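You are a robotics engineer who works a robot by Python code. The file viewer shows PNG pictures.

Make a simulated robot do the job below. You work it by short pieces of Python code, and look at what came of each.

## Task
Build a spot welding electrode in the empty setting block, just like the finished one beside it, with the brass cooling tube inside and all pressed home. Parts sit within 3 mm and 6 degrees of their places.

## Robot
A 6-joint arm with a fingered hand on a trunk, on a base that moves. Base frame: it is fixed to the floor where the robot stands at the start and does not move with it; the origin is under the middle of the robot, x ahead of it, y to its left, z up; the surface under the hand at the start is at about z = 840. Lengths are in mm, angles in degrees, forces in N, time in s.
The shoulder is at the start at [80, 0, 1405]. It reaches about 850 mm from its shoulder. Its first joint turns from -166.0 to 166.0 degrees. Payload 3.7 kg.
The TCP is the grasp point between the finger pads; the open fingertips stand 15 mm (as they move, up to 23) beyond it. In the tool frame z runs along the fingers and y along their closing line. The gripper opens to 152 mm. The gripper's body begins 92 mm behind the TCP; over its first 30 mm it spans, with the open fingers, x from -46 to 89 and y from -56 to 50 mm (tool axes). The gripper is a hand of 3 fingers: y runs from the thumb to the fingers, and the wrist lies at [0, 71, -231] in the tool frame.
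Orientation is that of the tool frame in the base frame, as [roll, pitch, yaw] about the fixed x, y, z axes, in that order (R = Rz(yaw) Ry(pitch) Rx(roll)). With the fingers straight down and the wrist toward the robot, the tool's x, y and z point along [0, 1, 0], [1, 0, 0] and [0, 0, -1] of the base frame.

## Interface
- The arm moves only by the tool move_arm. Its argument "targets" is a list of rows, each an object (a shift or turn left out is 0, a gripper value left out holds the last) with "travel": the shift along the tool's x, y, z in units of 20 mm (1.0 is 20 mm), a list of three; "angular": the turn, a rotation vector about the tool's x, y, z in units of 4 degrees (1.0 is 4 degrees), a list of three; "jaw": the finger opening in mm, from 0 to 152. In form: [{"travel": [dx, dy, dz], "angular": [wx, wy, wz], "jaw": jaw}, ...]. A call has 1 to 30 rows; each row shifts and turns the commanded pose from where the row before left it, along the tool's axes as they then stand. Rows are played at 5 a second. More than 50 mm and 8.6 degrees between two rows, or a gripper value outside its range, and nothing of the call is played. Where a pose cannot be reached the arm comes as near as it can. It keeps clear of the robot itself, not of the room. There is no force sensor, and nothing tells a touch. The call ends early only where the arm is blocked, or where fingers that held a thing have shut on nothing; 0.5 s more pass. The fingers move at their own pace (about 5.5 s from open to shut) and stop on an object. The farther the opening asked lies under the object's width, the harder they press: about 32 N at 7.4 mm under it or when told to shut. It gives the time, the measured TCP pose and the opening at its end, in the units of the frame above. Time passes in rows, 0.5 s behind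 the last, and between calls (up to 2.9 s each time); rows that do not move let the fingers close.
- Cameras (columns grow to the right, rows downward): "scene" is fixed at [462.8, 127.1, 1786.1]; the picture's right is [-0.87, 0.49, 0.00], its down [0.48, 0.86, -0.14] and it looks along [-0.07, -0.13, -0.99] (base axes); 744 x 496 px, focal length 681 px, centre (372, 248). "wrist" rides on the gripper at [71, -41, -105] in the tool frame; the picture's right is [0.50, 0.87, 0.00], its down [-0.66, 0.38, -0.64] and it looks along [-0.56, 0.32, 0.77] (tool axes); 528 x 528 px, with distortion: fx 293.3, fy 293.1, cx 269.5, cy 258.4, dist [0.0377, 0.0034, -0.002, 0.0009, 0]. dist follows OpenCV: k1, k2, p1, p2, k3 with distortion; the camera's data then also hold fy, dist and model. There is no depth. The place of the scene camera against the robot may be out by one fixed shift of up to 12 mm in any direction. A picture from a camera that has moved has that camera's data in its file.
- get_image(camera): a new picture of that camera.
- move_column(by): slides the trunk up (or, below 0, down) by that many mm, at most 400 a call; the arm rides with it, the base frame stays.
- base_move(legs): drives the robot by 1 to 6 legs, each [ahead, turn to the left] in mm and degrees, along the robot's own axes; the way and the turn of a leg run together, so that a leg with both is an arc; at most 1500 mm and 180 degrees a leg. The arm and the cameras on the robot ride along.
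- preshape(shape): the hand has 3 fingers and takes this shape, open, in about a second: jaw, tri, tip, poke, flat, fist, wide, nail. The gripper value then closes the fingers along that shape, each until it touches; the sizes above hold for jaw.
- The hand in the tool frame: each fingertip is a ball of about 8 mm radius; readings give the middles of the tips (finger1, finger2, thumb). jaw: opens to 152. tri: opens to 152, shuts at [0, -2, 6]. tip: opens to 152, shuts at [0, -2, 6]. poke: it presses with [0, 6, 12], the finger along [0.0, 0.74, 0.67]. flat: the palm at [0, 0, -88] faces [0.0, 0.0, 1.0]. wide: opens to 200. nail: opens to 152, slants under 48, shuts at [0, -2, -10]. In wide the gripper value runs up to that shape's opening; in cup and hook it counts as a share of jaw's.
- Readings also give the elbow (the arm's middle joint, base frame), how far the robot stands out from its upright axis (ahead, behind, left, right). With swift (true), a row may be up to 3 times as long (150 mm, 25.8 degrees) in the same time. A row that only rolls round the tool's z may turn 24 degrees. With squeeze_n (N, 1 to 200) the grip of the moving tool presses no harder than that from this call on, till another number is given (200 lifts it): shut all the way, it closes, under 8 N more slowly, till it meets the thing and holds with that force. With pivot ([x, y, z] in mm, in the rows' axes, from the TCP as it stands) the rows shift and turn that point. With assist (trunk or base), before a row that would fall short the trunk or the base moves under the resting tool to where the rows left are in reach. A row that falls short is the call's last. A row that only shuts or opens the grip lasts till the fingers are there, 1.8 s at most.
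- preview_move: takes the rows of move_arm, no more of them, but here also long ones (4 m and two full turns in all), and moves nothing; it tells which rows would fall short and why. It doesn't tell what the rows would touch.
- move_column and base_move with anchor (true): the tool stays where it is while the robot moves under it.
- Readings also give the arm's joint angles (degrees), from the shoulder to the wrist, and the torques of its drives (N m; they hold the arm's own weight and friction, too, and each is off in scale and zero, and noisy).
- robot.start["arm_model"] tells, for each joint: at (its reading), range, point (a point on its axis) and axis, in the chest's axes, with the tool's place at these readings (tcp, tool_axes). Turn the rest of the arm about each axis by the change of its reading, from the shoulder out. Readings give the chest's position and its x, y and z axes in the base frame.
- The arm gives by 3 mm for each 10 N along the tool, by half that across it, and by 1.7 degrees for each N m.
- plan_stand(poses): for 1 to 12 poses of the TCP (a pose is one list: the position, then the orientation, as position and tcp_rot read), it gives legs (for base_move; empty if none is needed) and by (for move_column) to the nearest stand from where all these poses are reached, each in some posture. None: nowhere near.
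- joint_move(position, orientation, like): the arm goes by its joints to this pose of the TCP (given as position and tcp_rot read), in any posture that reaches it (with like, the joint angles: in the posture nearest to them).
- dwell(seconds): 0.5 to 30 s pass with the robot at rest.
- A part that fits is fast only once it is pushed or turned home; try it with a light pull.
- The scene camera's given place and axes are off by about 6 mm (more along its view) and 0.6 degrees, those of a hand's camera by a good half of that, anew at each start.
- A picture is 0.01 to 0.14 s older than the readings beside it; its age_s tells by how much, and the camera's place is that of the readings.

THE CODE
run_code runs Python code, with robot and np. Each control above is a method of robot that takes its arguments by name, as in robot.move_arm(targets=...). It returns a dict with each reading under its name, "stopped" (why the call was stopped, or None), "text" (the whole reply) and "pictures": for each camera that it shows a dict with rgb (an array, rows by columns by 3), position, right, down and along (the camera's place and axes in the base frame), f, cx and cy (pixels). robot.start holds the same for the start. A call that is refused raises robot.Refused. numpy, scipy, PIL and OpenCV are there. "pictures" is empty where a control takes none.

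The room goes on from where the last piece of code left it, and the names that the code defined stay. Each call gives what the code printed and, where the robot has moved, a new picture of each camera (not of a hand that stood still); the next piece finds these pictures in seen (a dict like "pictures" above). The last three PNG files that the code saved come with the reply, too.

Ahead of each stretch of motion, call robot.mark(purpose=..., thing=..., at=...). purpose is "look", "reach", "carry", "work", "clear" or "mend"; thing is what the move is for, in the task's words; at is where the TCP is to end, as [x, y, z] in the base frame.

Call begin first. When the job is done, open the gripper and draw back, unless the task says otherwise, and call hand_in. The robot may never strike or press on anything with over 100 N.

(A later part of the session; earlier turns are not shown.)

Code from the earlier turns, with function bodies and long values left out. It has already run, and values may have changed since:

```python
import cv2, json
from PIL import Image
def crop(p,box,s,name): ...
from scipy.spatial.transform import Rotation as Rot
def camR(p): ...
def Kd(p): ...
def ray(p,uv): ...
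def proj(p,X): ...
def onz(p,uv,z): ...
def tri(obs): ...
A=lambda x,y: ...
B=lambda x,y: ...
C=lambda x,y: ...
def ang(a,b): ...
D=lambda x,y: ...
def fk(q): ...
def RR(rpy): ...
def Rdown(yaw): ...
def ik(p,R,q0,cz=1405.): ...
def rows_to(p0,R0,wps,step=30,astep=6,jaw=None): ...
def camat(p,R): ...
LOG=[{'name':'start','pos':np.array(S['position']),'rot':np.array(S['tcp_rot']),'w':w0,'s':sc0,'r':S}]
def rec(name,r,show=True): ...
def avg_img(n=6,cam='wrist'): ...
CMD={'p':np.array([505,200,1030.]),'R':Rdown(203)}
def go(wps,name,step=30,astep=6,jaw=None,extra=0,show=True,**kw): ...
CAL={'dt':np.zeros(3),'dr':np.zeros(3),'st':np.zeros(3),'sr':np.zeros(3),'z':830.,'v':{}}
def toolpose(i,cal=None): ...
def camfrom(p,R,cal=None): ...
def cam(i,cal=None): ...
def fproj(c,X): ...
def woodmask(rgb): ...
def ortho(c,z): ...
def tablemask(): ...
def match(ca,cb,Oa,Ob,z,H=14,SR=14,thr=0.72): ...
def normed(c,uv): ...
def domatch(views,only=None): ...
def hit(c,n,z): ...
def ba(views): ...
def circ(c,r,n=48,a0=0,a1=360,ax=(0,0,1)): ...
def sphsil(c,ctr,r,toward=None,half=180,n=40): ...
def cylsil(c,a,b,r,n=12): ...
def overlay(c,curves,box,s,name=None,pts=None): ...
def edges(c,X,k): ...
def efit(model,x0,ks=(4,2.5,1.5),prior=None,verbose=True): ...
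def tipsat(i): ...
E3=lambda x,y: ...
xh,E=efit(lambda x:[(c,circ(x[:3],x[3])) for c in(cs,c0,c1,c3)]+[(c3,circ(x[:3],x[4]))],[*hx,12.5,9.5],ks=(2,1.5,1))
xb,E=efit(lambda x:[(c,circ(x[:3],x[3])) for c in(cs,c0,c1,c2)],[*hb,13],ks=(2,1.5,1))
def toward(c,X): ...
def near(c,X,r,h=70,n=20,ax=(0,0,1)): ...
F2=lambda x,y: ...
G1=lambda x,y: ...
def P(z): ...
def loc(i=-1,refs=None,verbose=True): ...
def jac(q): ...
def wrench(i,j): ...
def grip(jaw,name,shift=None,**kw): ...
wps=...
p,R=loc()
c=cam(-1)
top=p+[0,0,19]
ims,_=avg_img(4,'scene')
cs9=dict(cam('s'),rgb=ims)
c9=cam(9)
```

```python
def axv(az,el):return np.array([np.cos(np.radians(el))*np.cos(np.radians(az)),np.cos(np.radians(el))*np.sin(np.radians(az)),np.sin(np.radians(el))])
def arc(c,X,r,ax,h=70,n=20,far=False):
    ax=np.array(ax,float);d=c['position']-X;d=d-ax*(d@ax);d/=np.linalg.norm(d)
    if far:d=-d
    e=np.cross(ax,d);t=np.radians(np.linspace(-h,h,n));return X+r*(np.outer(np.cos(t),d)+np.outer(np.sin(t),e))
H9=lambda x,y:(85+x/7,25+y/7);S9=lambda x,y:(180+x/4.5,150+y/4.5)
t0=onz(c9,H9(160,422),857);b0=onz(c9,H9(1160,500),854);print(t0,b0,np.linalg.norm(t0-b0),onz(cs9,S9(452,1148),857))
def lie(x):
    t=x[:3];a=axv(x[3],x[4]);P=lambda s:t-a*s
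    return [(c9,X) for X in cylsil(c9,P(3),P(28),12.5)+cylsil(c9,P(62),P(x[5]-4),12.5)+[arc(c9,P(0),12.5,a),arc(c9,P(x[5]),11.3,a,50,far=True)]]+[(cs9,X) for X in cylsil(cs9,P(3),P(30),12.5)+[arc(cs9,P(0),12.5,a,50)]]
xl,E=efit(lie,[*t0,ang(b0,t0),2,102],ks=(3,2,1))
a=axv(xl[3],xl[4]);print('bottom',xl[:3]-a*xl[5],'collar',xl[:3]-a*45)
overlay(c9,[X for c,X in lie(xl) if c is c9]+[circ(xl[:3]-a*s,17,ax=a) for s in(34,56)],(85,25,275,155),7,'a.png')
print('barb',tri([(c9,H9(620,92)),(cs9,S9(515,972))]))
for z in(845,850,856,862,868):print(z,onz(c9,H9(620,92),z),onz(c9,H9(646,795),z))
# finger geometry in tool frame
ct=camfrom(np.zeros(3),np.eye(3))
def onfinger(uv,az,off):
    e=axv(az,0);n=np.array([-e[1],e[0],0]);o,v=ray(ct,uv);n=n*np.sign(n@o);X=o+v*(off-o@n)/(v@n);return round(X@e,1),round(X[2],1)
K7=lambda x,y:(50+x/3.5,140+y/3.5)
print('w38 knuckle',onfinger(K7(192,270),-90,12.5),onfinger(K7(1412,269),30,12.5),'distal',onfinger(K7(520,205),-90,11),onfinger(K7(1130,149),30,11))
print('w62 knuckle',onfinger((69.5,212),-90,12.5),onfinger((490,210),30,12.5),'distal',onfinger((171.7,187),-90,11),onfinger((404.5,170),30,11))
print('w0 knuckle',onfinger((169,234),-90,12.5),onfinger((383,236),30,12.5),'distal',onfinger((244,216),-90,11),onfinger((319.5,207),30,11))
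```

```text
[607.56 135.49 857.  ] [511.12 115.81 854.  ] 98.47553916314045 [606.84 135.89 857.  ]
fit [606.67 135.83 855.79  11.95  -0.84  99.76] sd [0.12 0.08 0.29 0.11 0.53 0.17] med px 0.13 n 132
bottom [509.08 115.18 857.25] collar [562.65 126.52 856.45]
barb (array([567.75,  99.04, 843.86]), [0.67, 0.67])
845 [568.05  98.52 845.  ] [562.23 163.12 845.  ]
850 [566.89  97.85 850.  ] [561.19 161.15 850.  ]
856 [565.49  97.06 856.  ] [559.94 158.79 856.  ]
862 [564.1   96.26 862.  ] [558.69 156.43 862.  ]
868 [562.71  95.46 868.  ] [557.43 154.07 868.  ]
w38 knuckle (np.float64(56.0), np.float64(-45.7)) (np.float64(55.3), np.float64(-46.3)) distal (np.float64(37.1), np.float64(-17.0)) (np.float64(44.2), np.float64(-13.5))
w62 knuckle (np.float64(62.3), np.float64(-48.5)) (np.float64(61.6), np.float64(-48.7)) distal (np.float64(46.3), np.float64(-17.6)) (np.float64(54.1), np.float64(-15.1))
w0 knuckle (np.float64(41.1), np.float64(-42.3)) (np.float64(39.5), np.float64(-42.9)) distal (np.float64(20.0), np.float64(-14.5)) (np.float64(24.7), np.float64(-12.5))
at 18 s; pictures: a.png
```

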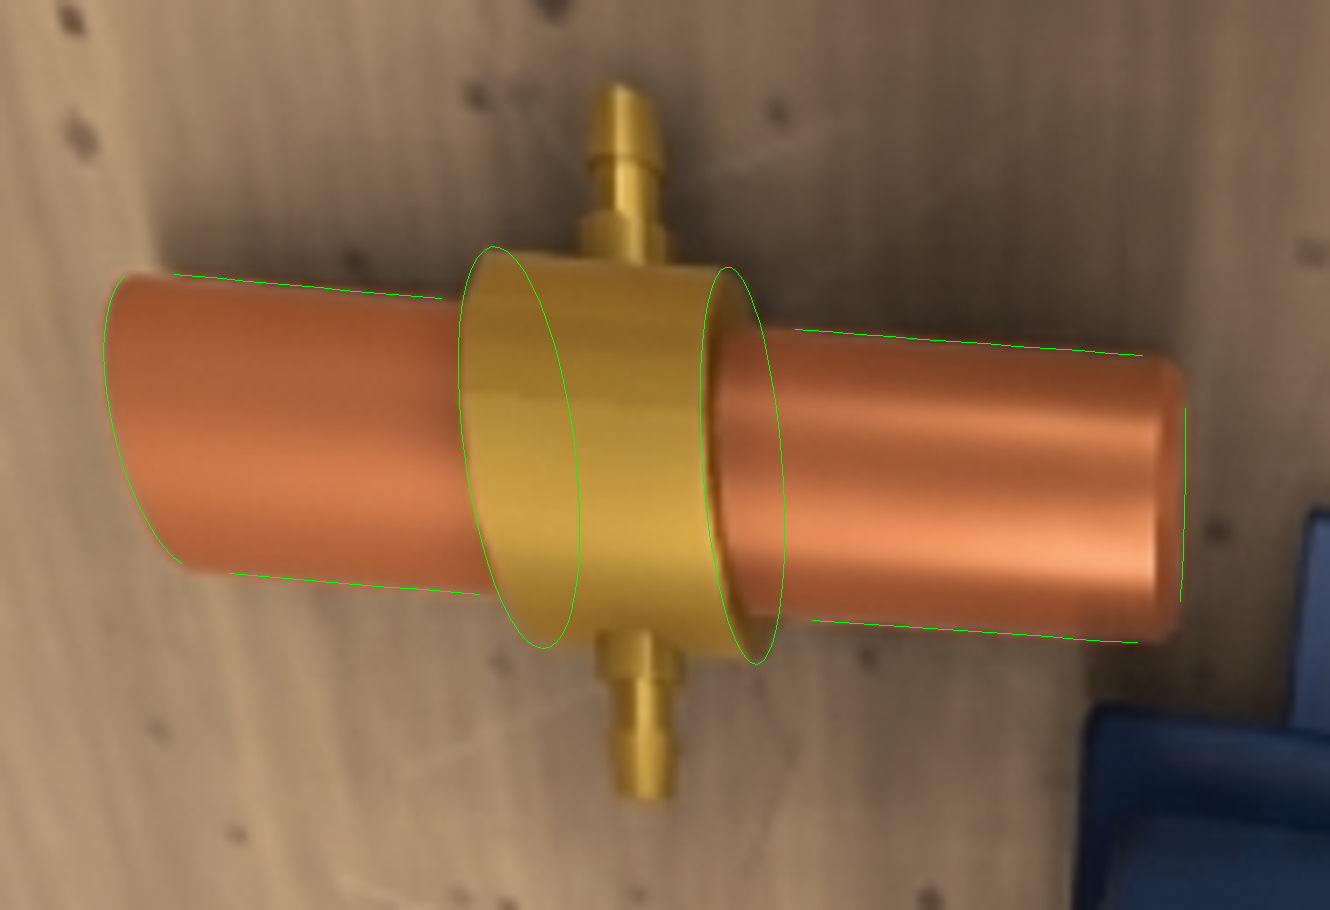

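```python
def tipmodel(x):
    out=[]
    for i,w in((3,61.7),(7,38.),(5,38.)):
        c=camfrom(np.zeros(3),np.eye(3),dict(CAL,dt=CAL['dt']+[x[3],x[4],x[0]]));c['rgb']=LOG[i]['w']['rgb']
        for az,sl in((30,35),(150,35),(-90,23)):
            e=axv(az,0);d=-e*np.sin(np.radians(sl))+np.array([0,0,np.cos(np.radians(sl))])
            if i==7 and az!=30:continue
            out.append((c,sphsil(c,e*(8+w/2)+[0,0,6]+d*x[2],x[1],d,80,24)))
    return out
xt,E=efit(tipmodel,[0,9.2,-0.5,0,0],ks=(4,2,1),prior=lambda x:x[3:]/0.3)
m=tipmodel(xt);overlay(m[0][0],[X for c,X in m[:3]],(150,140,420,330),5,'a.png',pts=np.vstack([e[0][e[2]] for e in E[:3]]))
U=axv(xl[3],0);Nn=axv(xl[3]+90,0)
def Rtilt(t,yaw=162):return Rot.from_rotvec(-Nn*np.radians(t)).as_matrix()@Rdown(yaw)
PIN=axv(-30,0)*11.5+[0,0,6]
pin0=xl[:3]-U*16
for cz in(1470,1400,1340,1280):
    for name,pin,t in(('pick',pin0,0),('pick',pin0,15),('above',pin0+[0,0,50],15),('up',pin0-U*40+[0,0,70],0),('up',pin0-U*40+[0,0,70],15),('up',pin0-U*40+[0,0,70],50),('blk',np.array([475,175,975]),15),('blk',np.array([475,175,975]),50),('blk',np.array([475,175,975]),90)):
        R=Rtilt(t);q,e=ik(pin-R@PIN,R,[-20,30,0,70,-30,-90,-80],cz);print(cz,name,t,q.round(0),round(e,1),'elbow',(fk(q)[2][3]+[0,0,cz]).round(0))
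```

```text
fit [-3.26  9.49 -3.37 -0.65 -0.41] sd [0.44 0.05 0.2  0.17 0.1 ] med px 0.27 n 166
1470 pick 0 [-20.  49.   0.  14. -30. -79. -41.] 58.8 elbow [ 344.   95. 1273.]
1470 pick 15 [-21.  47.   0.  14. -33. -72. -33.] 23.7 elbow [ 336.   98. 1264.]
1470 above 15 [-21.  52.   0.  14. -33. -80. -36.] 3.0 elbow [ 351.  106. 1288.]
1470 up 0 [-21.  54.   0.  14. -30. -93. -46.] 10.1 elbow [ 358.  106. 1299.]
1470 up 15 [ -22.   34.    0.   56.  -33. -101.  -48.] 0.0 elbow [ 282.   82. 1205.]
1470 up 50 [-26.   8.   0.  84. -40. -78. -27.] 0.0 elbow [ 155.   37. 1137.]
1470 blk 15 [ -32.   22.    0.   83.  -34. -115.  -50.] 23.3 elbow [ 217.   85. 1167.]
1470 blk 50 [-41.   2.   0. 102. -43. -97. -24.] 0.0 elbow [ 117.   32. 1130.]
1470 blk 90 [-51.  -6.   0.  80. -75. -71.  35.] 0.0 elbow [  78.   -2. 1127.]
1400 pick 0 [-20.  55.   0.  14. -30. -89. -45.] 33.2 elbow [ 362.  103. 1235.]
1400 pick 15 [-21.  47.   0.  30. -32. -90. -42.] 0.0 elbow [ 333.   99. 1191.]
1400 above 15 [ -21.   42.    0.   50.  -33. -104.  -51.] 0.0 elbow [ 318.   93. 1171.]
1400 up 0 [ -21.   49.    0.   40.  -33. -113.  -58.] 0.0 elbow [ 341.  100. 1202.]
1400 up 15 [ -22.   33.    0.   71.  -35. -114.  -57.] 0.0 elbow [ 281.   82. 1134.]
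1400 up 50 [-26.   9.   0.  99. -39. -90. -37.] 0.0 elbow [ 158.   38. 1068.]
1400 blk 15 [ -31.   19.    0.   97.  -38. -115.  -59.] 61.3 elbow [ 205.   75. 1089.]
1400 blk 50 [ -41.    5.    0.  115.  -45. -108.  -35.] 0.0 elbow [ 130.   43. 1063.]
1400 blk 90 [-51. -10.   0.  99. -71. -76.  19.] 0.0 elbow [  66.  -17. 1058.]
1340 pick 0 [-20.  61.   0.  14. -31. -97. -49.] 15.7 elbow [ 375.  109. 1204.]
1340 pick 15 [ -21.   42.    0.   52.  -33. -105.  -52.] 0.0 elbow [ 317.   93. 1110.]
1340 above 15 [ -21.   43.    0.   62.  -36. -114.  -58.] 0.0 elbow [ 319.   94. 1112.]
1340 up 0 [ -21.   60.    0.   27.  -33. -115.  -59.] 21.9 elbow [ 372.  112. 1200.]
1340 up 15 [ -22.   34.    0.   80.  -38. -115.  -65.] 31.1 elbow [ 283.   80. 1075.]
1340 up 50 [ -26.   12.    0.  108.  -40. -100.  -45.] 0.0 elbow [ 172.   45. 1013.]
1340 blk 15 [ -32.   19.    0.  108.  -42. -115.  -66.] 89.7 elbow [ 201.   74. 1028.]
1340 blk 50 [ -41.    9.    0.  123.  -48. -115.  -44.] 5.8 elbow [ 147.   58. 1009.]
1340 blk 90 [-51. -10.   0. 113. -68. -80.   7.] 0.0 elbow [ 65. -18. 998.]
1280 pick 0 [ -20.   66.    0.   14.  -31. -104.  -53.] 2.0 elbow [ 386.  114. 1174.]
1280 pick 15 [ -21.   43.    0.   63.  -36. -115.  -59.] 2.3 elbow [ 321.   94. 1054.]
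1280 above 15 [ -21.   46.    0.   64.  -38. -115.  -65.] 29.3 elbow [ 333.   97. 1070.]
1280 up 0 [ -21.   77.    0.    2.  -32. -111.  -54.] 32.2 elbow [ 398.  122. 1236.]
1280 up 15 [ -22.   34.    0.   89.  -43. -115.  -73.] 61.0 elbow [ 283.   81. 1015.]
1280 up 50 [ -26.   16.    0.  116.  -42. -109.  -53.] 0.0 elbow [197.  57. 963.]
1280 blk 15 [ -33.   20.    0.  115.  -50. -115.  -74.] 114.8 elbow [206.  84. 972.]
1280 blk 50 [ -41.   11.    0.  130.  -52. -115.  -52.] 28.2 elbow [156.  65. 952.]
1280 blk 90 [-51.  -8.   0. 124. -67. -86.  -6.] 0.0 elbow [ 73.  -8. 937.]
at 18 s; pictures: a.png
```

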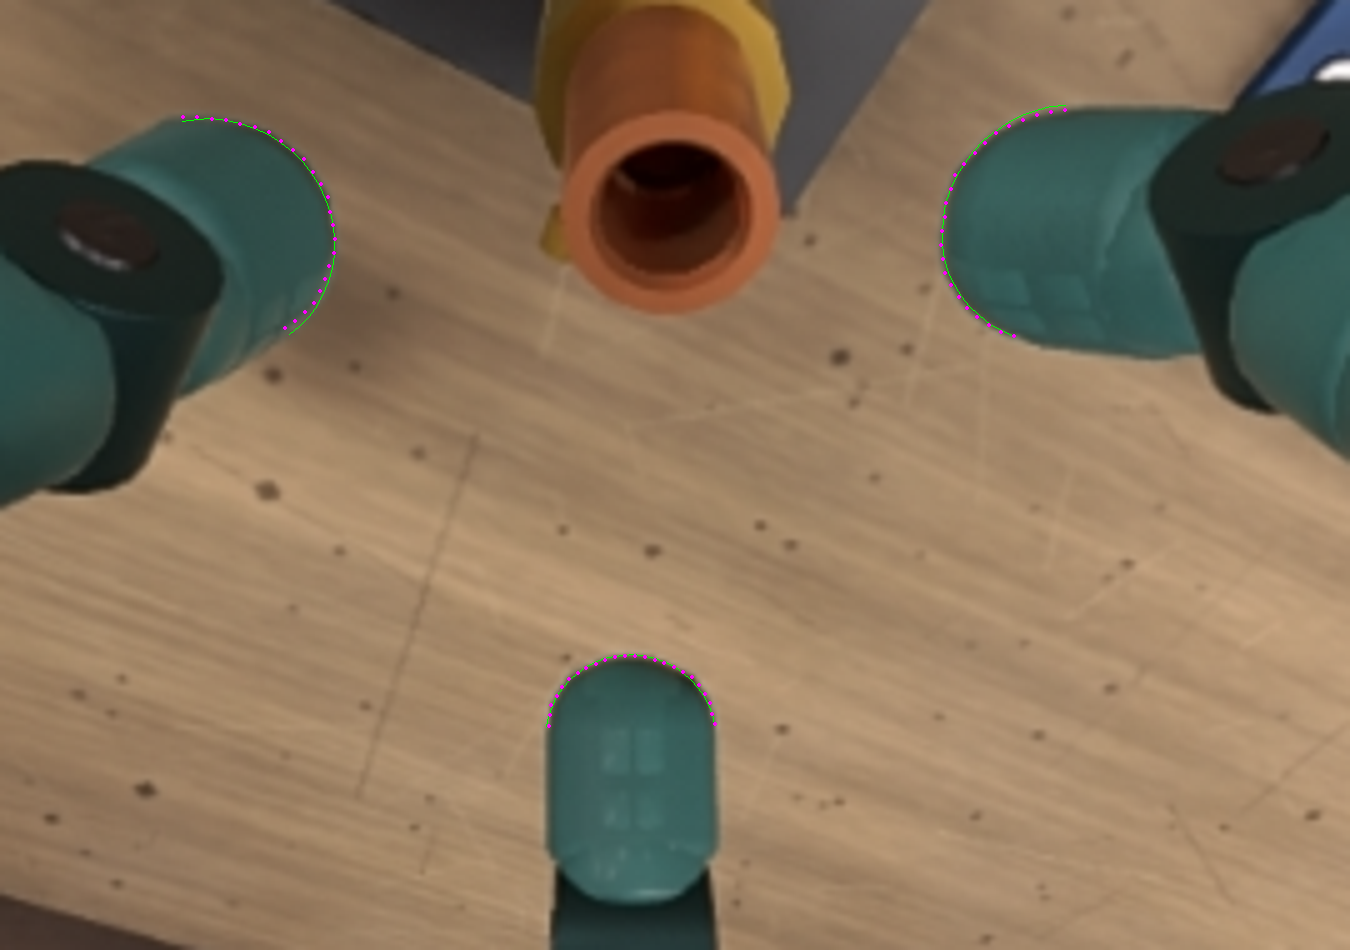

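```python
PIN2=np.array([0,12.5,6.5])
def Rp(yaw,roll=0,t=0):
    u=axv(yaw-270,0);n=axv(yaw-180,0)
    return Rot.from_rotvec(u*np.radians(roll)).as_matrix()@Rot.from_rotvec(-n*np.radians(t)).as_matrix()@Rdown(yaw)
for cz in(1470,1440,1400):
    for yaw,roll,t in((282,0,0),(278,0,0),(275,0,0),(272,0,0),(282,5,0),(282,-5,0),(278,5,0),(278,-5,0),(278,0,5),(278,0,10)):
        R=Rp(yaw,roll,t);out=[]
        for h in(0,50):
            q,e=ik(pin0+[0,0,h]-R@PIN2,R,[-20,30,0,60,-15,-50,-160],cz);out+=[q.round(0),round(e,1)]
        print(cz,yaw,roll,t,*out)
```

```text
1470 282 0 0 [ -15.   40.    0.   26.   -6.  -26. -172.] 2.4 [ -16.   32.    0.   52.   -6.  -45. -172.] 7.2
1470 278 0 0 [ -15.   39.    0.   27.  -10.  -27. -165.] 0.0 [ -15.   32.    0.   52.   -7.  -45. -170.] 0.0
1470 275 0 0 [ -16.   40.    0.   27.  -15.  -28. -158.] 0.0 [ -16.   33.    0.   52.  -10.  -46. -165.] 0.0
1470 272 0 0 [ -16.   40.    0.   26.  -19.  -28. -152.] 0.0 [ -16.   33.    0.   52.  -13.  -46. -160.] 0.0
1470 282 5 0 [ -14.   40.    0.   26.   -3.  -26. -172.] 13.0 [ -14.   32.    0.   53.   -2.  -45. -172.] 14.8
1470 282 -5 0 [ -17.   41.    0.   25.  -17.  -26. -164.] 0.0 [ -17.   33.    0.   52.  -10.  -45. -172.] 0.0
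1470 278 5 0 [ -13.   38.    0.   29.   -1.  -27. -172.] 2.7 [ -13.   32.    0.   53.   -1.  -45. -172.] 3.2
1470 278 -5 0 [ -18.   42.    0.   21.  -24.  -26. -154.] 0.0 [ -18.   33.    0.   51.  -14.  -46. -166.] 0.0
1470 278 0 5 [ -16.   32.    0.   40.  -12.  -28. -164.] 0.0 [ -16.   28.    0.   59.   -8.  -43. -169.] 0.0
1470 278 0 10 [ -16.   27.    0.   47.  -14.  -26. -162.] 0.0 [ -16.   24.    0.   64.  -10.  -39. -167.] 0.0
1440 282 0 0 [ -16.   34.    0.   45.   -6.  -39. -172.] 5.6 [ -16.   31.    0.   61.   -6.  -52. -172.] 9.3
1440 278 0 0 [ -15.   34.    0.   45.   -7.  -40. -169.] 0.0 [ -15.   31.    0.   61.   -6.  -53. -171.] 0.0
1440 275 0 0 [ -16.   34.    0.   45.  -11.  -40. -163.] 0.0 [ -16.   31.    0.   61.   -9.  -53. -167.] 0.0
1440 272 0 0 [ -16.   34.    0.   44.  -14.  -41. -158.] 0.0 [ -16.   32.    0.   61.  -11.  -54. -162.] 0.0
1440 282 5 0 [ -14.   34.    0.   46.   -2.  -39. -172.] 14.3 [ -14.   31.    0.   62.   -2.  -52. -172.] 15.4
1440 282 -5 0 [ -17.   34.    0.   44.  -12.  -39. -170.] 0.0 [ -18.   32.    0.   60.  -10.  -53. -172.] 3.1
1440 278 5 0 [ -13.   33.    0.   46.   -1.  -39. -172.] 3.1 [ -13.   31.    0.   62.   -0.  -52. -172.] 3.4
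1440 278 -5 0 [ -18.   35.    0.   43.  -16.  -40. -163.] 0.0 [ -18.   32.    0.   60.  -13.  -53. -168.] 0.0
1440 278 0 5 [ -16.   29.    0.   53.   -9.  -38. -167.] 0.0 [ -16.   27.    0.   67.   -7.  -50. -170.] 0.0
1440 278 0 10 [ -16.   25.    0.   59.  -11.  -34. -166.] 0.0 [ -16.   23.    0.   72.   -9.  -46. -169.] 0.0
1400 282 0 0 [ -16.   32.    0.   58.   -6.  -50. -172.] 8.6 [ -16.   31.    0.   70.   -6.  -61. -172.] 11.8
1400 278 0 0 [ -15.   32.    0.   58.   -6.  -50. -170.] 0.0 [ -15.   31.    0.   70.   -5.  -62. -172.] 0.0
1400 275 0 0 [ -16.   32.    0.   58.   -9.  -51. -166.] 0.0 [ -16.   31.    0.   70.   -8.  -62. -168.] 0.0
1400 272 0 0 [ -16.   32.    0.   58.  -12.  -51. -162.] 0.0 [ -16.   31.    0.   70.  -10.  -62. -164.] 0.0
1400 282 5 0 [ -14.   31.    0.   59.   -2.  -50. -172.] 15.2 [ -14.   31.    0.   71.   -1.  -61. -172.] 16.0
1400 282 -5 0 [ -18.   32.    0.   58.  -10.  -50. -172.] 2.0 [ -18.   32.    0.   69.  -11.  -61. -172.] 7.6
1400 278 5 0 [ -13.   31.    0.   59.   -1.  -50. -172.] 3.3 [ -13.   31.    0.   71.   -0.  -61. -172.] 3.6
1400 278 -5 0 [ -18.   32.    0.   57.  -13.  -51. -167.] 0.0 [ -18.   32.    0.   69.  -11.  -62. -170.] 0.0
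1400 278 0 5 [ -16.   27.    0.   65.   -7.  -48. -170.] 0.0 [ -16.   27.    0.   76.   -6.  -58. -171.] 0.0
1400 278 0 10 [ -16.   23.    0.   70.   -9.  -44. -168.] 0.0 [ -16.   23.    0.   80.   -8.  -54. -170.] 0.0
at 18 s; pictures: none, as the robot has not moved
```

```python
pin0=xl[:3]-axv(xl[3],xl[4])*15;Rk=Rdown(277);pk=pin0-Rk@PIN2;print(pk)
wps=[(pk+[-25,0,85],Rdown(272)),(pk+[0,0,65],Rk)]
t=robot.preview_move(targets=rows_to(CMD['p'],CMD['R'],wps,step=15)[0])['text'];print(t)
if t.startswith('every'):
    robot.mark(purpose='mend',thing='electrode holder',at=[float(v) for v in pk])
    L=go(wps,'above lying holder',step=15,jaw=50)
    p,R=loc()
```

```text
[604.4  134.25 862.51]
every row is in reach
fingertips at the last pose, as now bent (base frame): [[601.0, 127.0, 919.0], [599.0, 141.0, 919.0], [612.0, 135.0, 920.0]]
10 above lying holder t 20.4 stop None [606.0, 132.9, 924.8] [179.7, 0.2, -82.9] | later [606.0, 132.9, 924.8] [179.7, 0.2, -82.9] w 49.6 [[29.1, 16.7, 6.5], [-28.5, 17.1, 6.2], [0.1, -33.0, 6.3]] 
 q [-15.2, 32.3, 0.0, 55.9, -6.7, -48.8, -169.1] tq [-0.15, 12.78, 1.84, 3.62, 0.02, 0.14, -0.34] chest [-0.0, -0.1, 1470.3]
 cmd [604.4  134.25 927.51] err [ 1.6  -1.35 -2.71]
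loc 10 n 148 med 0.05 corr [-0.2   1.7   0.46  0.11 -0.05 -0.08] TCP [605.8  134.6  925.26] [179.76   0.3  -82.98]
at 20 s; pictures: scene, wrist
```

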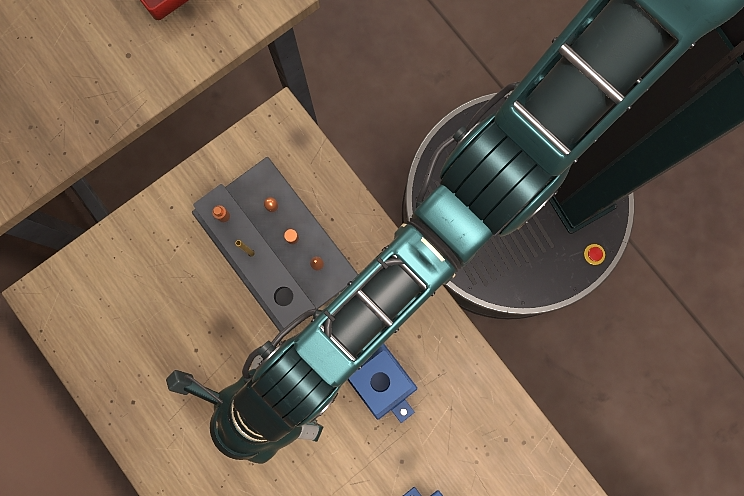

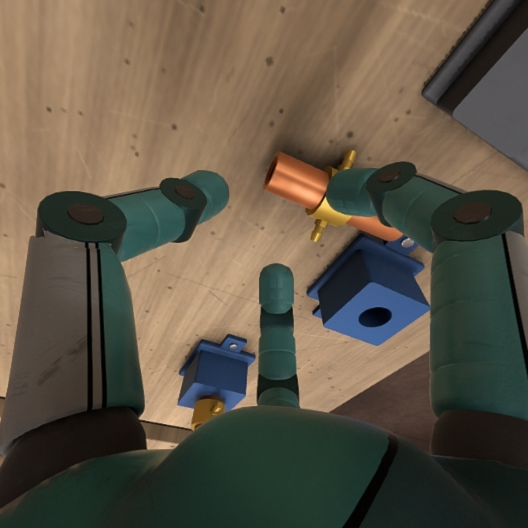

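```python
V=['s',0,1,2,3,5,7,9,10];domatch(V);ba(V)
V=['s',0,2,3,9,10]
cs=cam('s');c0,c1,c2,c3,c9,c10=[cam(i) for i in(0,1,2,3,9,10)];cs9=dict(cs,rgb=ims)
xb,E=efit(lambda x:[(c,circ(x[:3],x[3])) for c in(cs,c0,c1,c2,c10)],xb,ks=(2,1.5,1))
def lie2(x):
    t=x[:3];a=axv(x[3],x[4]);P=lambda s:t-a*s
    return lie(x)+[(c10,X) for X in cylsil(c10,P(3),P(28),12.5)+[arc(c10,P(0),12.5,a,far=True)]]
xl,E=efit(lie2,xl,ks=(2,1.5,1))
pin0=xl[:3]-axv(xl[3],xl[4])*15;pk=pin0-Rk@PIN2;print(pk,toolpose(10)[0],CMD['p'])
overlay(c10,[X for c,X in lie2(xl) if c is c10],(240,130,420,260),6,'a.png')
```

```text
n 1322 med 0.05 {'dt': array([-5.33,  0.02, -2.  ]), 'dr': array([ 0.25,  0.33, -0.25]), 'st': array([-2.62,  7.76,  4.79]), 'sr': array([-0.21,  0.24, -0.41]), 'z': np.float64(838.8998042498519)} 
sd [0.31 0.32 0.1  0.03 0.06 0.07 1.93 2.01 0.92 0.13 0.11 0.08 0.38]
  0 [ 0.14 -0.13 -0.22  0.02  0.02  0.  ]
  1 [ 0.31  0.15 -0.23  0.04  0.02 -0.01]
  2 [-0.48  0.01  0.38  0.01  0.1   0.02]
  3 [ 0.48 -0.38  0.63 -0.04 -0.03  0.1 ]
  5 [-0.44  0.53 -0.1   0.03  0.07 -0.04]
  7 [ 0.07 -0.65  0.03  0.03 -0.12 -0.  ]
  9 [ 0.01 -0.49 -1.01  0.02  0.04 -0.03]
  10 [-0.1   0.94  0.52  0.07 -0.06 -0.05]
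fit [475.49 174.27 884.94  12.75] sd [0.03 0.03 0.05 0.02] med px 0.1 n 240
fit [607.16 135.56 855.61  12.19  -1.49  99.75] sd [0.04 0.07 0.22 0.09 0.39 0.08] med px 0.15 n 175
[604.91 133.92 862.5 ] [605.9  133.84 925.32] [604.4  134.25 927.51]
at 20 s; pictures: a.png
```

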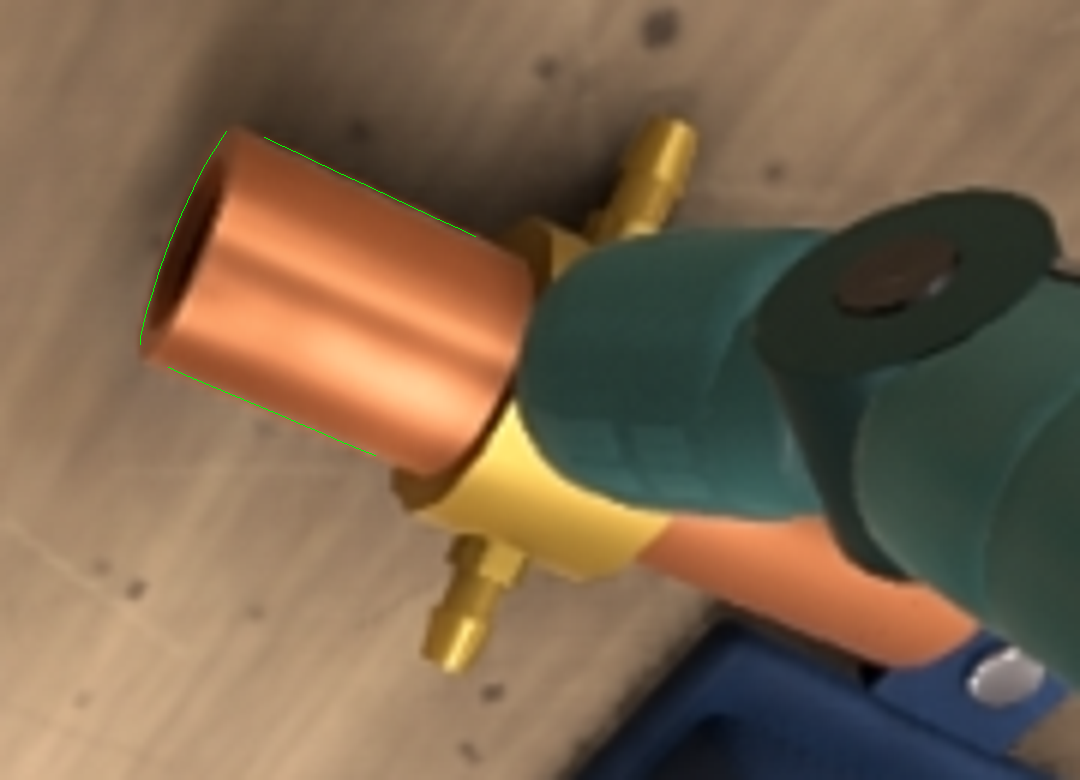

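```python
robot.mark(purpose='mend',thing='electrode holder',at=[float(v) for v in pk])
r=robot.move_column(by=-30);L=rec('trunk down',r);p,R=loc()
CMD['p']=p.copy();CMD['R']=R.copy()
L=go([(pk,Rk)],'beside holder',step=9)
p,R=loc();print('pinch mid - target',p+R@PIN2-pin0)
c=cam(-1);a=axv(xl[3],xl[4])
overlay(c,cylsil(c,xl[:3],xl[:3]-a*34,12.5)+[circ(pin0,12.5,ax=a)],(160,130,420,330),4,'a.png')
```

```text
11 trunk down t 21.4 stop None [604.2, 133.2, 897.4] [179.8, 0.2, -83.0] | later [604.2, 133.2, 897.4] [179.8, 0.2, -83.0] w 49.6 [[29.1, 16.7, 6.5], [-28.5, 17.1, 6.2], [0.1, -33.0, 6.3]] 
 q [-15.2, 32.1, 0.0, 56.2, -6.7, -48.9, -169.1] tq [-0.05, 13.73, 2.21, 3.55, -0.13, 0.23, -0.33] chest [-0.2, -0.5, 1439.9]
loc 11 n 102 med 0.04 corr [ 1.09  0.04 -1.16 -0.01 -0.08 -0.02] TCP [605.29 133.24 896.24] [179.88   0.18 -83.02]
12 beside holder t 22.6 stop None [605.4, 133.4, 862.3] [-179.7, -0.1, -83.1] | later [605.4, 133.4, 862.3] [-179.7, -0.1, -83.1] w 49.6 [[29.1, 16.7, 6.5], [-28.5, 17.1, 6.2], [0.1, -33.0, 6.3]] 
 q [-15.4, 34.2, 0.0, 44.7, -8.6, -39.2, -166.9] tq [0.08, 13.19, 2.23, 3.51, -0.04, 0.16, -0.37] chest [-0.1, -0.0, 1440.2]
 cmd [604.91 133.92 862.5 ] err [ 0.49 -0.52 -0.2 ]
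loc 12 n 75 med 0.05 corr [ 0.21  0.17 -0.45  0.02  0.01  0.05] TCP [605.61 133.57 861.85] [-179.71   -0.07  -83.05]
pinch mid - target [ 0.73 -0.34 -0.71]
at 23 s; pictures: scene, wrist, a.png
```

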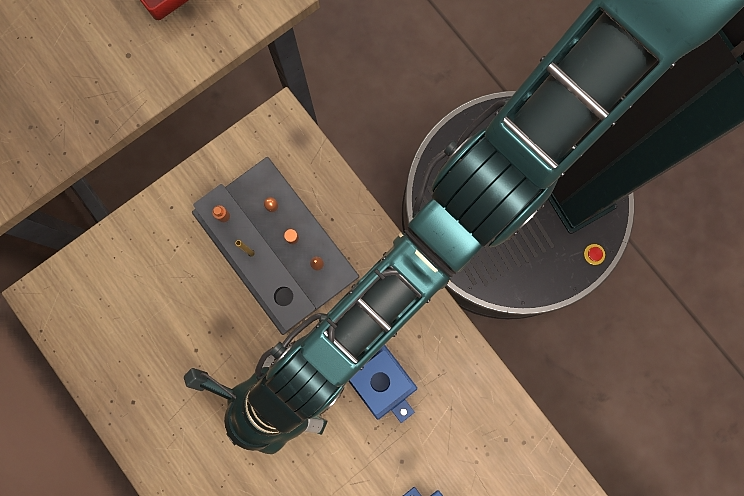

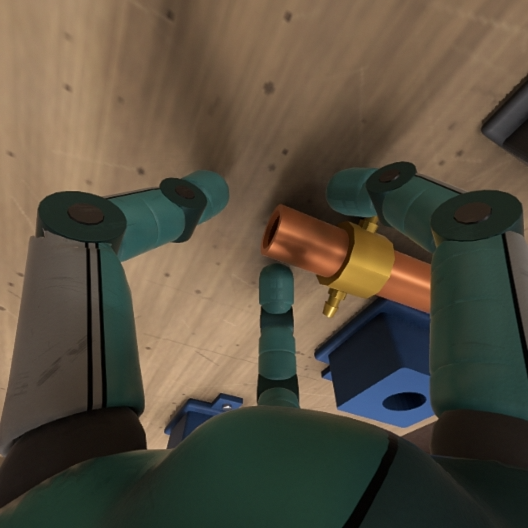

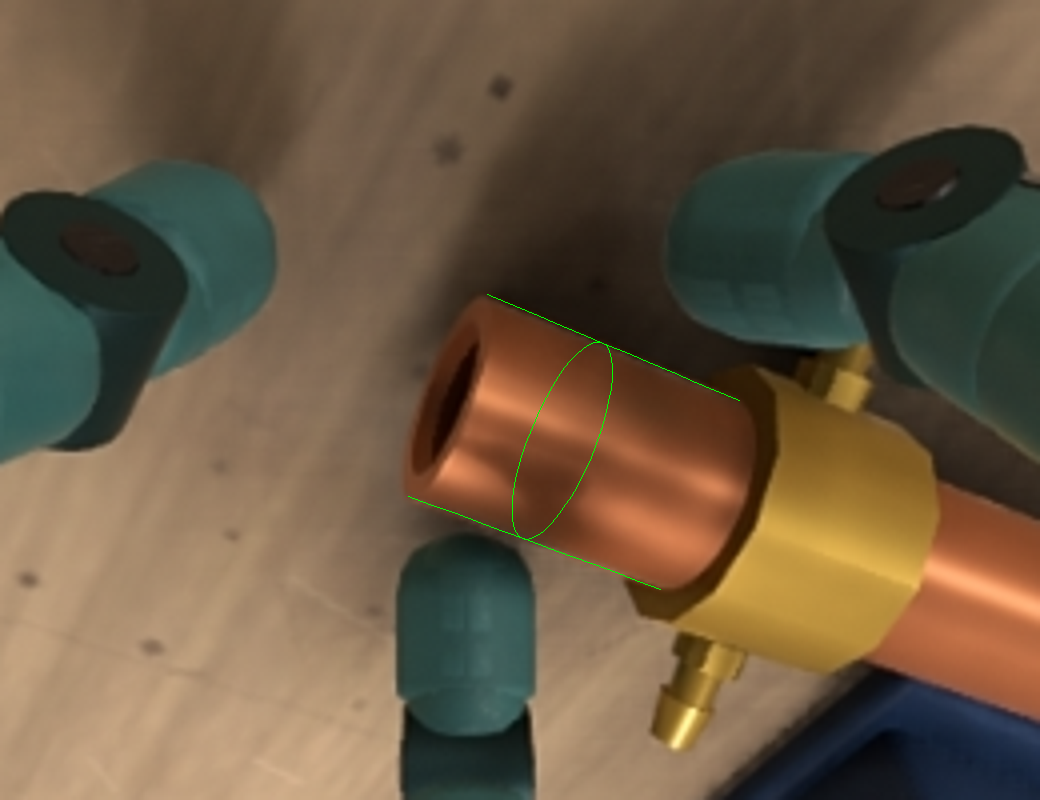

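```python
L=grip(25,'pinch',squeeze_n=14)
p,R=loc()
c=cam(-1);overlay(c,cylsil(c,xl[:3],xl[:3]-a*34,12.5)+[circ(pin0,12.5,ax=a)],(160,130,420,330),4,'a.png')
```

```text
13 pinch t 23.9 stop None [605.2, 134.1, 862.2] [-179.7, -0.1, -83.1] | later [605.2, 134.1, 862.2] [-179.7, -0.1, -83.1] w 25.9 [[16.9, 10.1, 5.5], [-19.1, 10.7, 6.1], [0.0, -12.6, 1.7]] 
 q [-15.4, 34.0, 0.0, 44.9, -8.7, -39.3, -166.9] tq [0.11, 14.3, 2.39, 3.37, -0.08, 0.16, -0.34] chest [-0.6, -0.0, 1440.2]
loc 13 n 64 med 0.04 corr [ 0.46 -0.38 -0.11  0.02 -0.02  0.07] TCP [605.66 133.72 862.09] [-179.68   -0.08  -83.04]
at 24 s; pictures: scene, wrist, a.png
```

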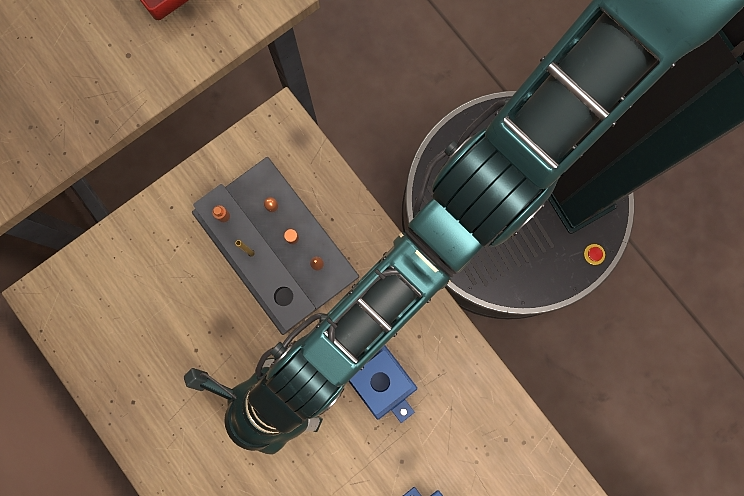

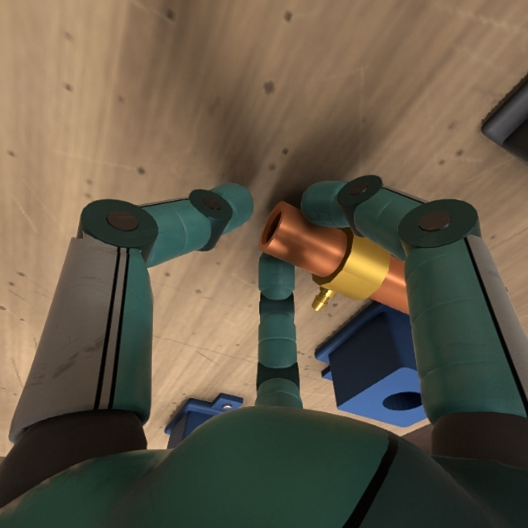

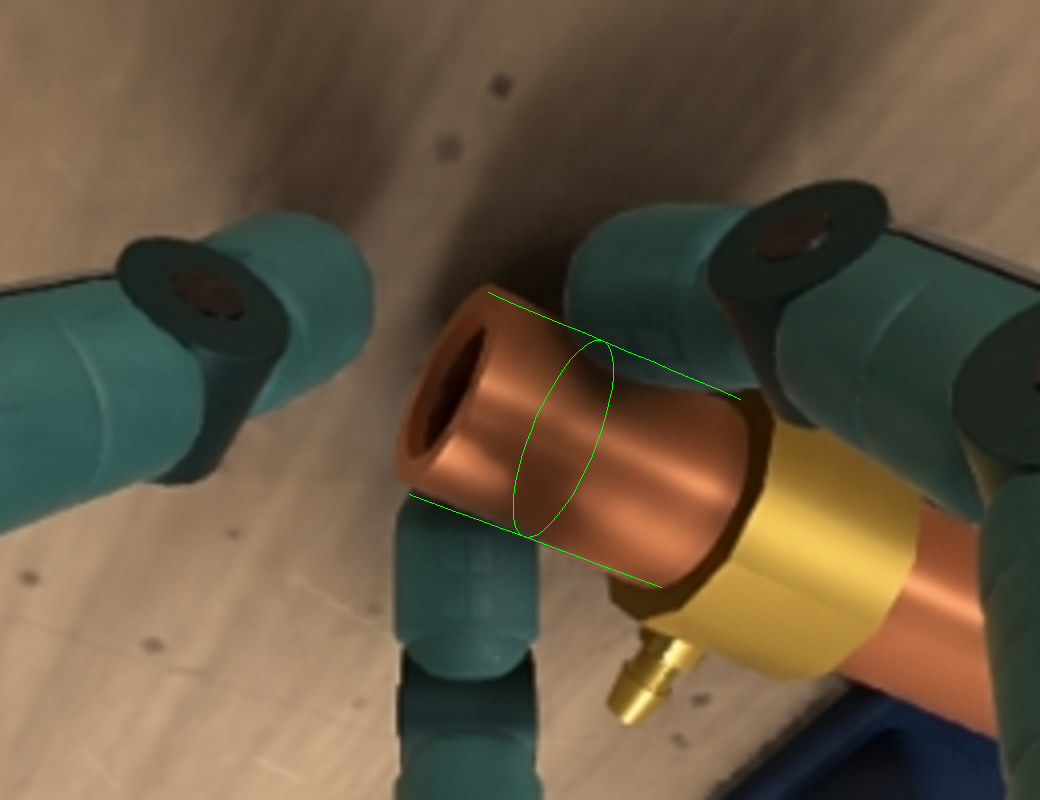

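```python
def still(name,s=0.5):
    r=robot.dwell(seconds=s);L=rec(name,r);L['cmd']=CMD['p'].copy();return L
print(LOG[13]['r']['pictures'].keys())
L=still('pinch rest')
imsq=[LOG[13]['r']['pictures']['wrist']['rgb'],LOG[13]['rr']['pictures']['wrist']['rgb'],LOG[13]['w']['rgb'],L['w']['rgb']]
Image.fromarray(np.vstack([np.hstack([i[150:340,90:470] for i in imsq[:2]]),np.hstack([i[150:340,90:470] for i in imsq[2:]])])).resize((1520,760),Image.BICUBIC).save('a.png')
imsq=[LOG[8]['r']['pictures']['wrist']['rgb'],LOG[8]['w']['rgb'],LOG[3]['r']['pictures']['wrist']['rgb'],LOG[3]['w']['rgb']]
Image.fromarray(np.vstack([np.hstack([i[150:340,90:470] for i in imsq[:2]]),np.hstack([i[150:340,90:470] for i in imsq[2:]])])).resize((1520,760),Image.BICUBIC).save('b.png')
```

```text
dict_keys([])
14 pinch rest t 24.6 stop None [604.5, 134.4, 863.6] [-179.7, -0.1, -83.1] | later [604.5, 134.4, 863.6] [-179.7, -0.1, -83.1] w 23.2 [[19.6, 11.6, 6.5], [-18.9, 10.5, 7.0], [0.6, -20.9, 6.5]] 
 q [-15.4, 34.1, 0.0, 44.9, -8.6, -39.3, -166.9] tq [0.67, 13.44, 1.72, 3.27, -0.09, 0.12, -0.37] chest [-0.4, 0.1, 1440.2]
Traceback (most recent call last):
  File "code31", line 6, in <module>
    imsq=[LOG[13]['r']['pictures']['wrist']['rgb'],LOG[13]['rr']['pictures']['wrist']['rgb'],LOG[13]['w']['rgb'],L['w']['rgb']]
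          ~~~~~~~~~~~~~~~~~~~~~~~~^^^^^^^^^
KeyError: 'wrist'
at 25 s; pictures: scene, wrist
```

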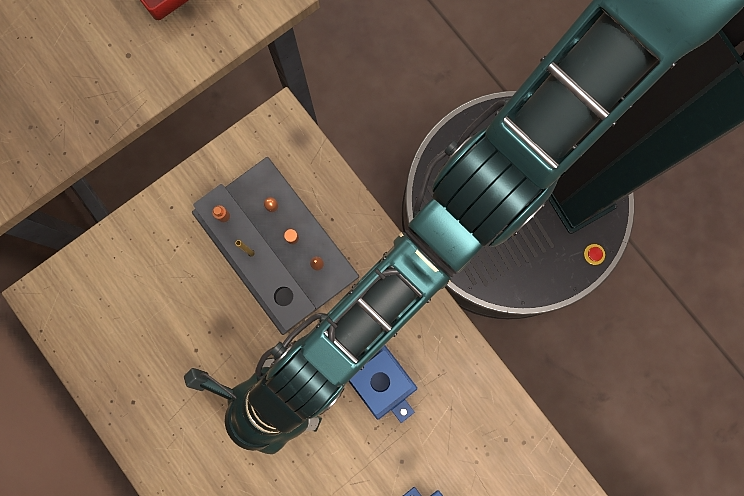

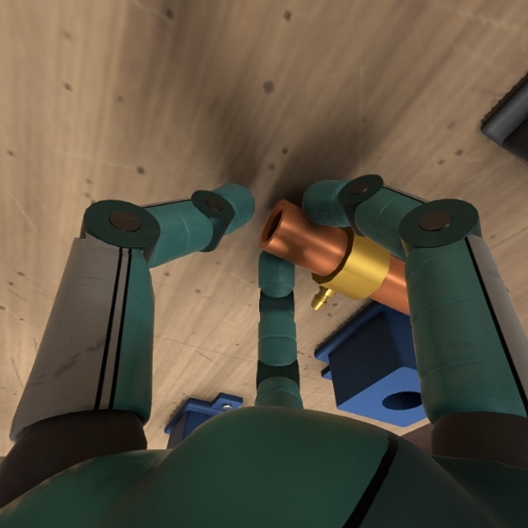

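```python
def series(n=12,box=(180,160,380,320)):
    ps=[robot.get_image(camera='wrist') for i in range(n)]
    fr=[p['pictures']['wrist']['rgb'][box[1]:box[3],box[0]:box[2]] for p in ps]
    g=[cv2.GaussianBlur(f.astype(np.float32),(0,0),1) for f in fr]
    print([round(float(np.percentile(np.abs(x-g[0]),99.5)),1) for x in g]);return fr,ps
fr,ps=series(20);print(ps[0].keys())
Image.fromarray(np.vstack([np.hstack(fr[i:i+5]) for i in range(0,20,5)])).resize((1500,960),Image.BICUBIC).save('a.png')
L=still('pinch rest')
```

```text
[0.0, 13.2, 7.9, 3.2, 7.4, 12.1, 6.1, 4.0, 5.6, 17.2, 3.5, 4.3, 4.6, 6.0, 1.5, 17.0, 6.0, 15.9, 7.4, 3.5]
dict_keys(['stopped', 'text', 'taken', 'pictures'])
15 pinch rest t 25.1 stop None [604.3, 134.2, 863.1] [-179.7, -0.1, -83.1] | later [604.3, 134.2, 863.1] [-179.7, -0.1, -83.1] w 24.3 [[19.6, 11.6, 6.5], [-18.9, 10.5, 7.0], [0.6, -20.9, 6.5]] 
 q [-15.4, 34.1, 0.0, 44.8, -8.7, -39.3, -166.9] tq [-0.08, 13.42, 2.42, 3.57, -0.05, 0.11, -0.34] chest [-0.2, -0.0, 1440.2]
at 25 s; pictures: scene, wrist, a.png
```

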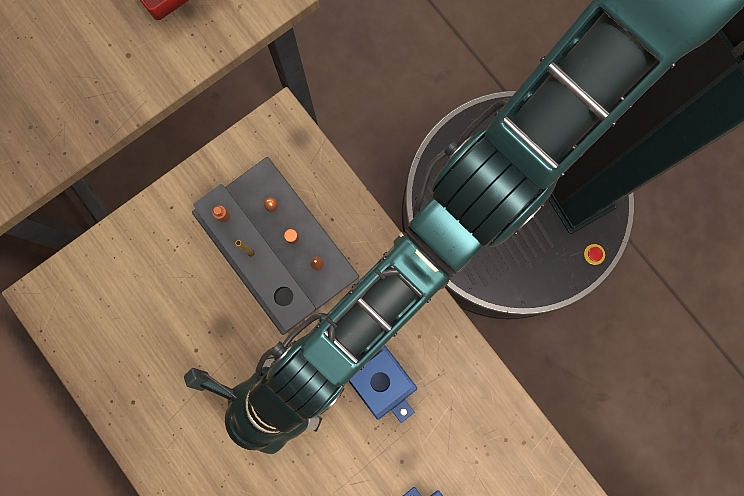

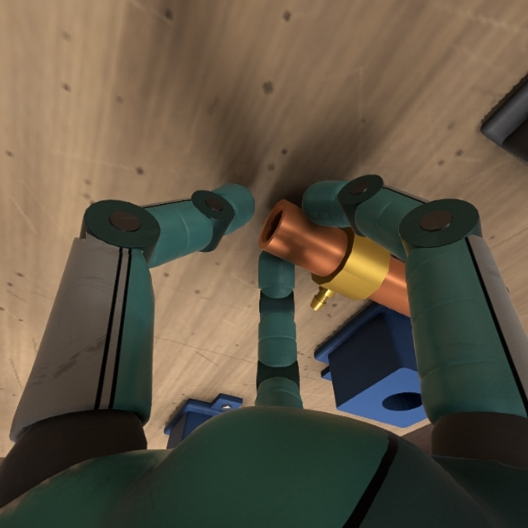

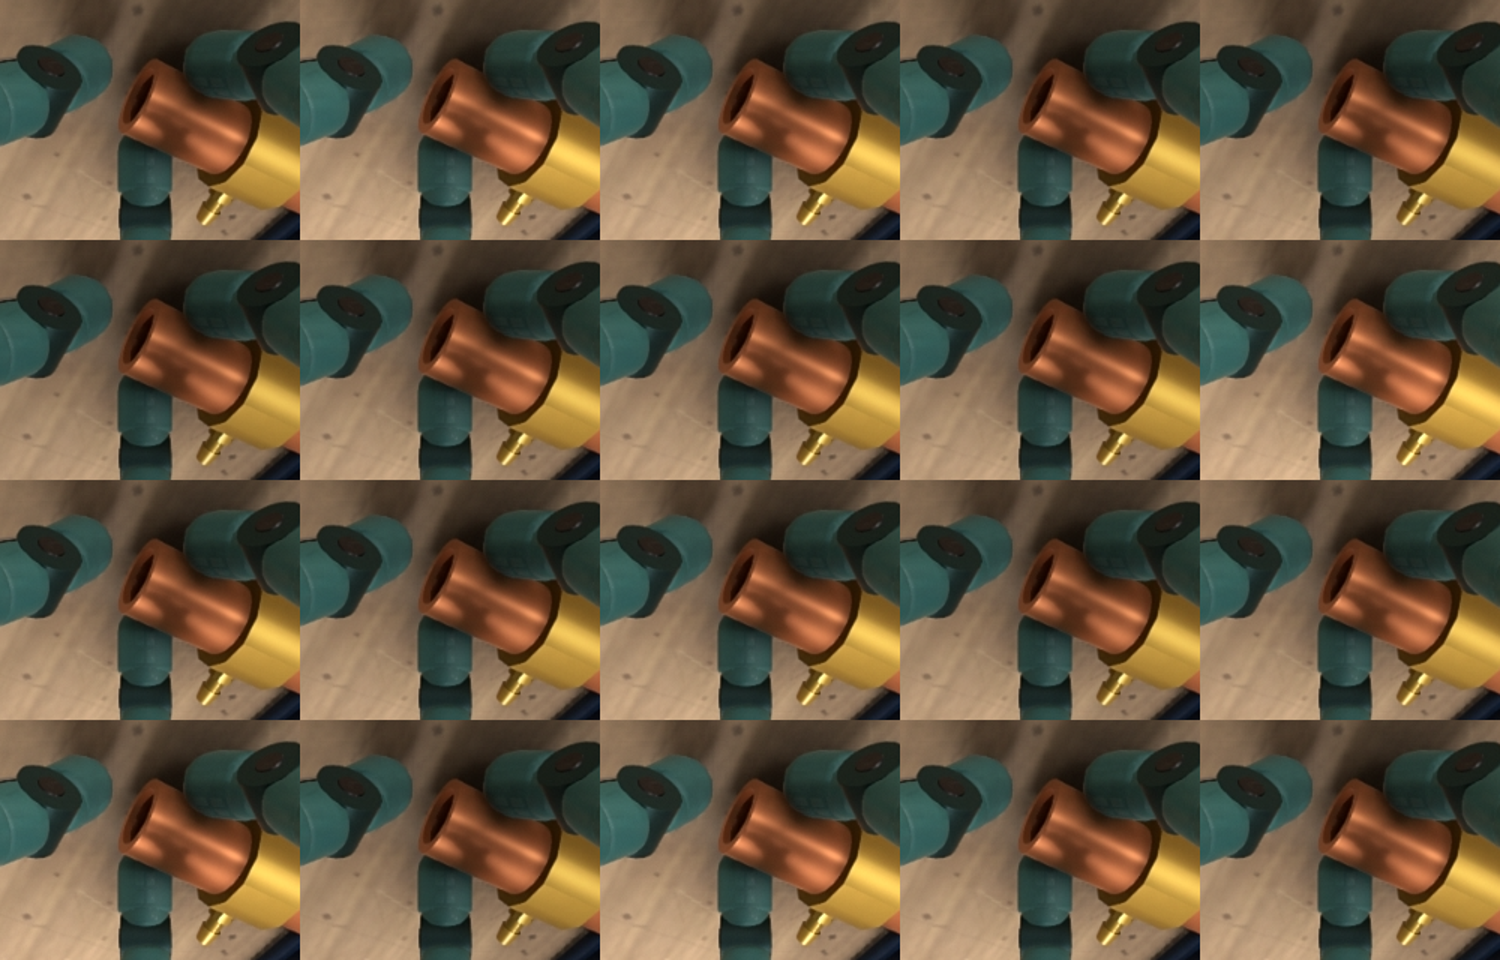

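```python
L=grip(18,'pinch tighter',squeeze_n=14)
L=still('pinch rest')
p,R=loc();c=cam(-1)
def topfit(c,x0,L1=24,ks=(3,2,1),extra=None):
    def m(x):
        t=x[:3];a=axv(x[3],x[4])
        return [(c,circ(t,12.5,ax=a)),(c,cylsil(c,t-a*14,t-a*L1,12.5)[0])]+(extra(t,a) if extra else [])
    x,E=efit(m,x0,ks=ks);return x,[X for _,X in m(x)],E
x,cur,E=topfit(c,[*(xl[:3]+[1,-1,0]),6,-1]);print('top in tool',R.T@(x[:3]-p))
overlay(c,cur,(160,130,420,330),4,'a.png',pts=np.vstack([e[0][e[2]] for e in E]))
```

```text
16 pinch tighter t 26.8 stop None [605.0, 134.5, 863.1] [-179.8, -0.1, -83.1] | later [605.0, 134.5, 863.1] [-179.8, -0.1, -83.1] w 21.2 [[17.8, 9.6, 6.0], [-16.7, 9.8, 6.2], [0.1, -6.7, 0.5]] 
 q [-15.4, 34.4, 0.0, 44.2, -8.7, -39.0, -166.9] tq [-0.33, 14.46, 2.05, 3.81, 0.0, 0.42, -0.27] chest [-0.5, -0.1, 1440.2]
17 pinch rest t 27.3 stop None [605.0, 134.5, 863.2] [-179.8, -0.1, -83.1] | later [605.0, 134.5, 863.2] [-179.8, -0.1, -83.1] w 21.2 [[17.8, 9.6, 6.0], [-16.7, 9.8, 6.2], [0.1, -6.7, 0.5]] 
 q [-15.4, 34.4, 0.0, 44.2, -8.7, -39.0, -166.9] tq [0.07, 14.08, 2.45, 3.91, -0.04, 0.37, -0.33] chest [-0.6, -0.1, 1440.2]
loc 17 n 56 med 0.04 corr [ 0.88 -0.77 -1.26 -0.01 -0.05  0.07] TCP [605.88 133.73 861.94] [-179.75   -0.12  -83.03]
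fit [609.31 133.39 857.22   6.66   0.9 ] sd [0.17 0.25 0.43 0.27 0.25] med px 0.11 n 43
top in tool [ 0.75 -3.34  4.74]
at 27 s; pictures: scene, wrist, a.png
```

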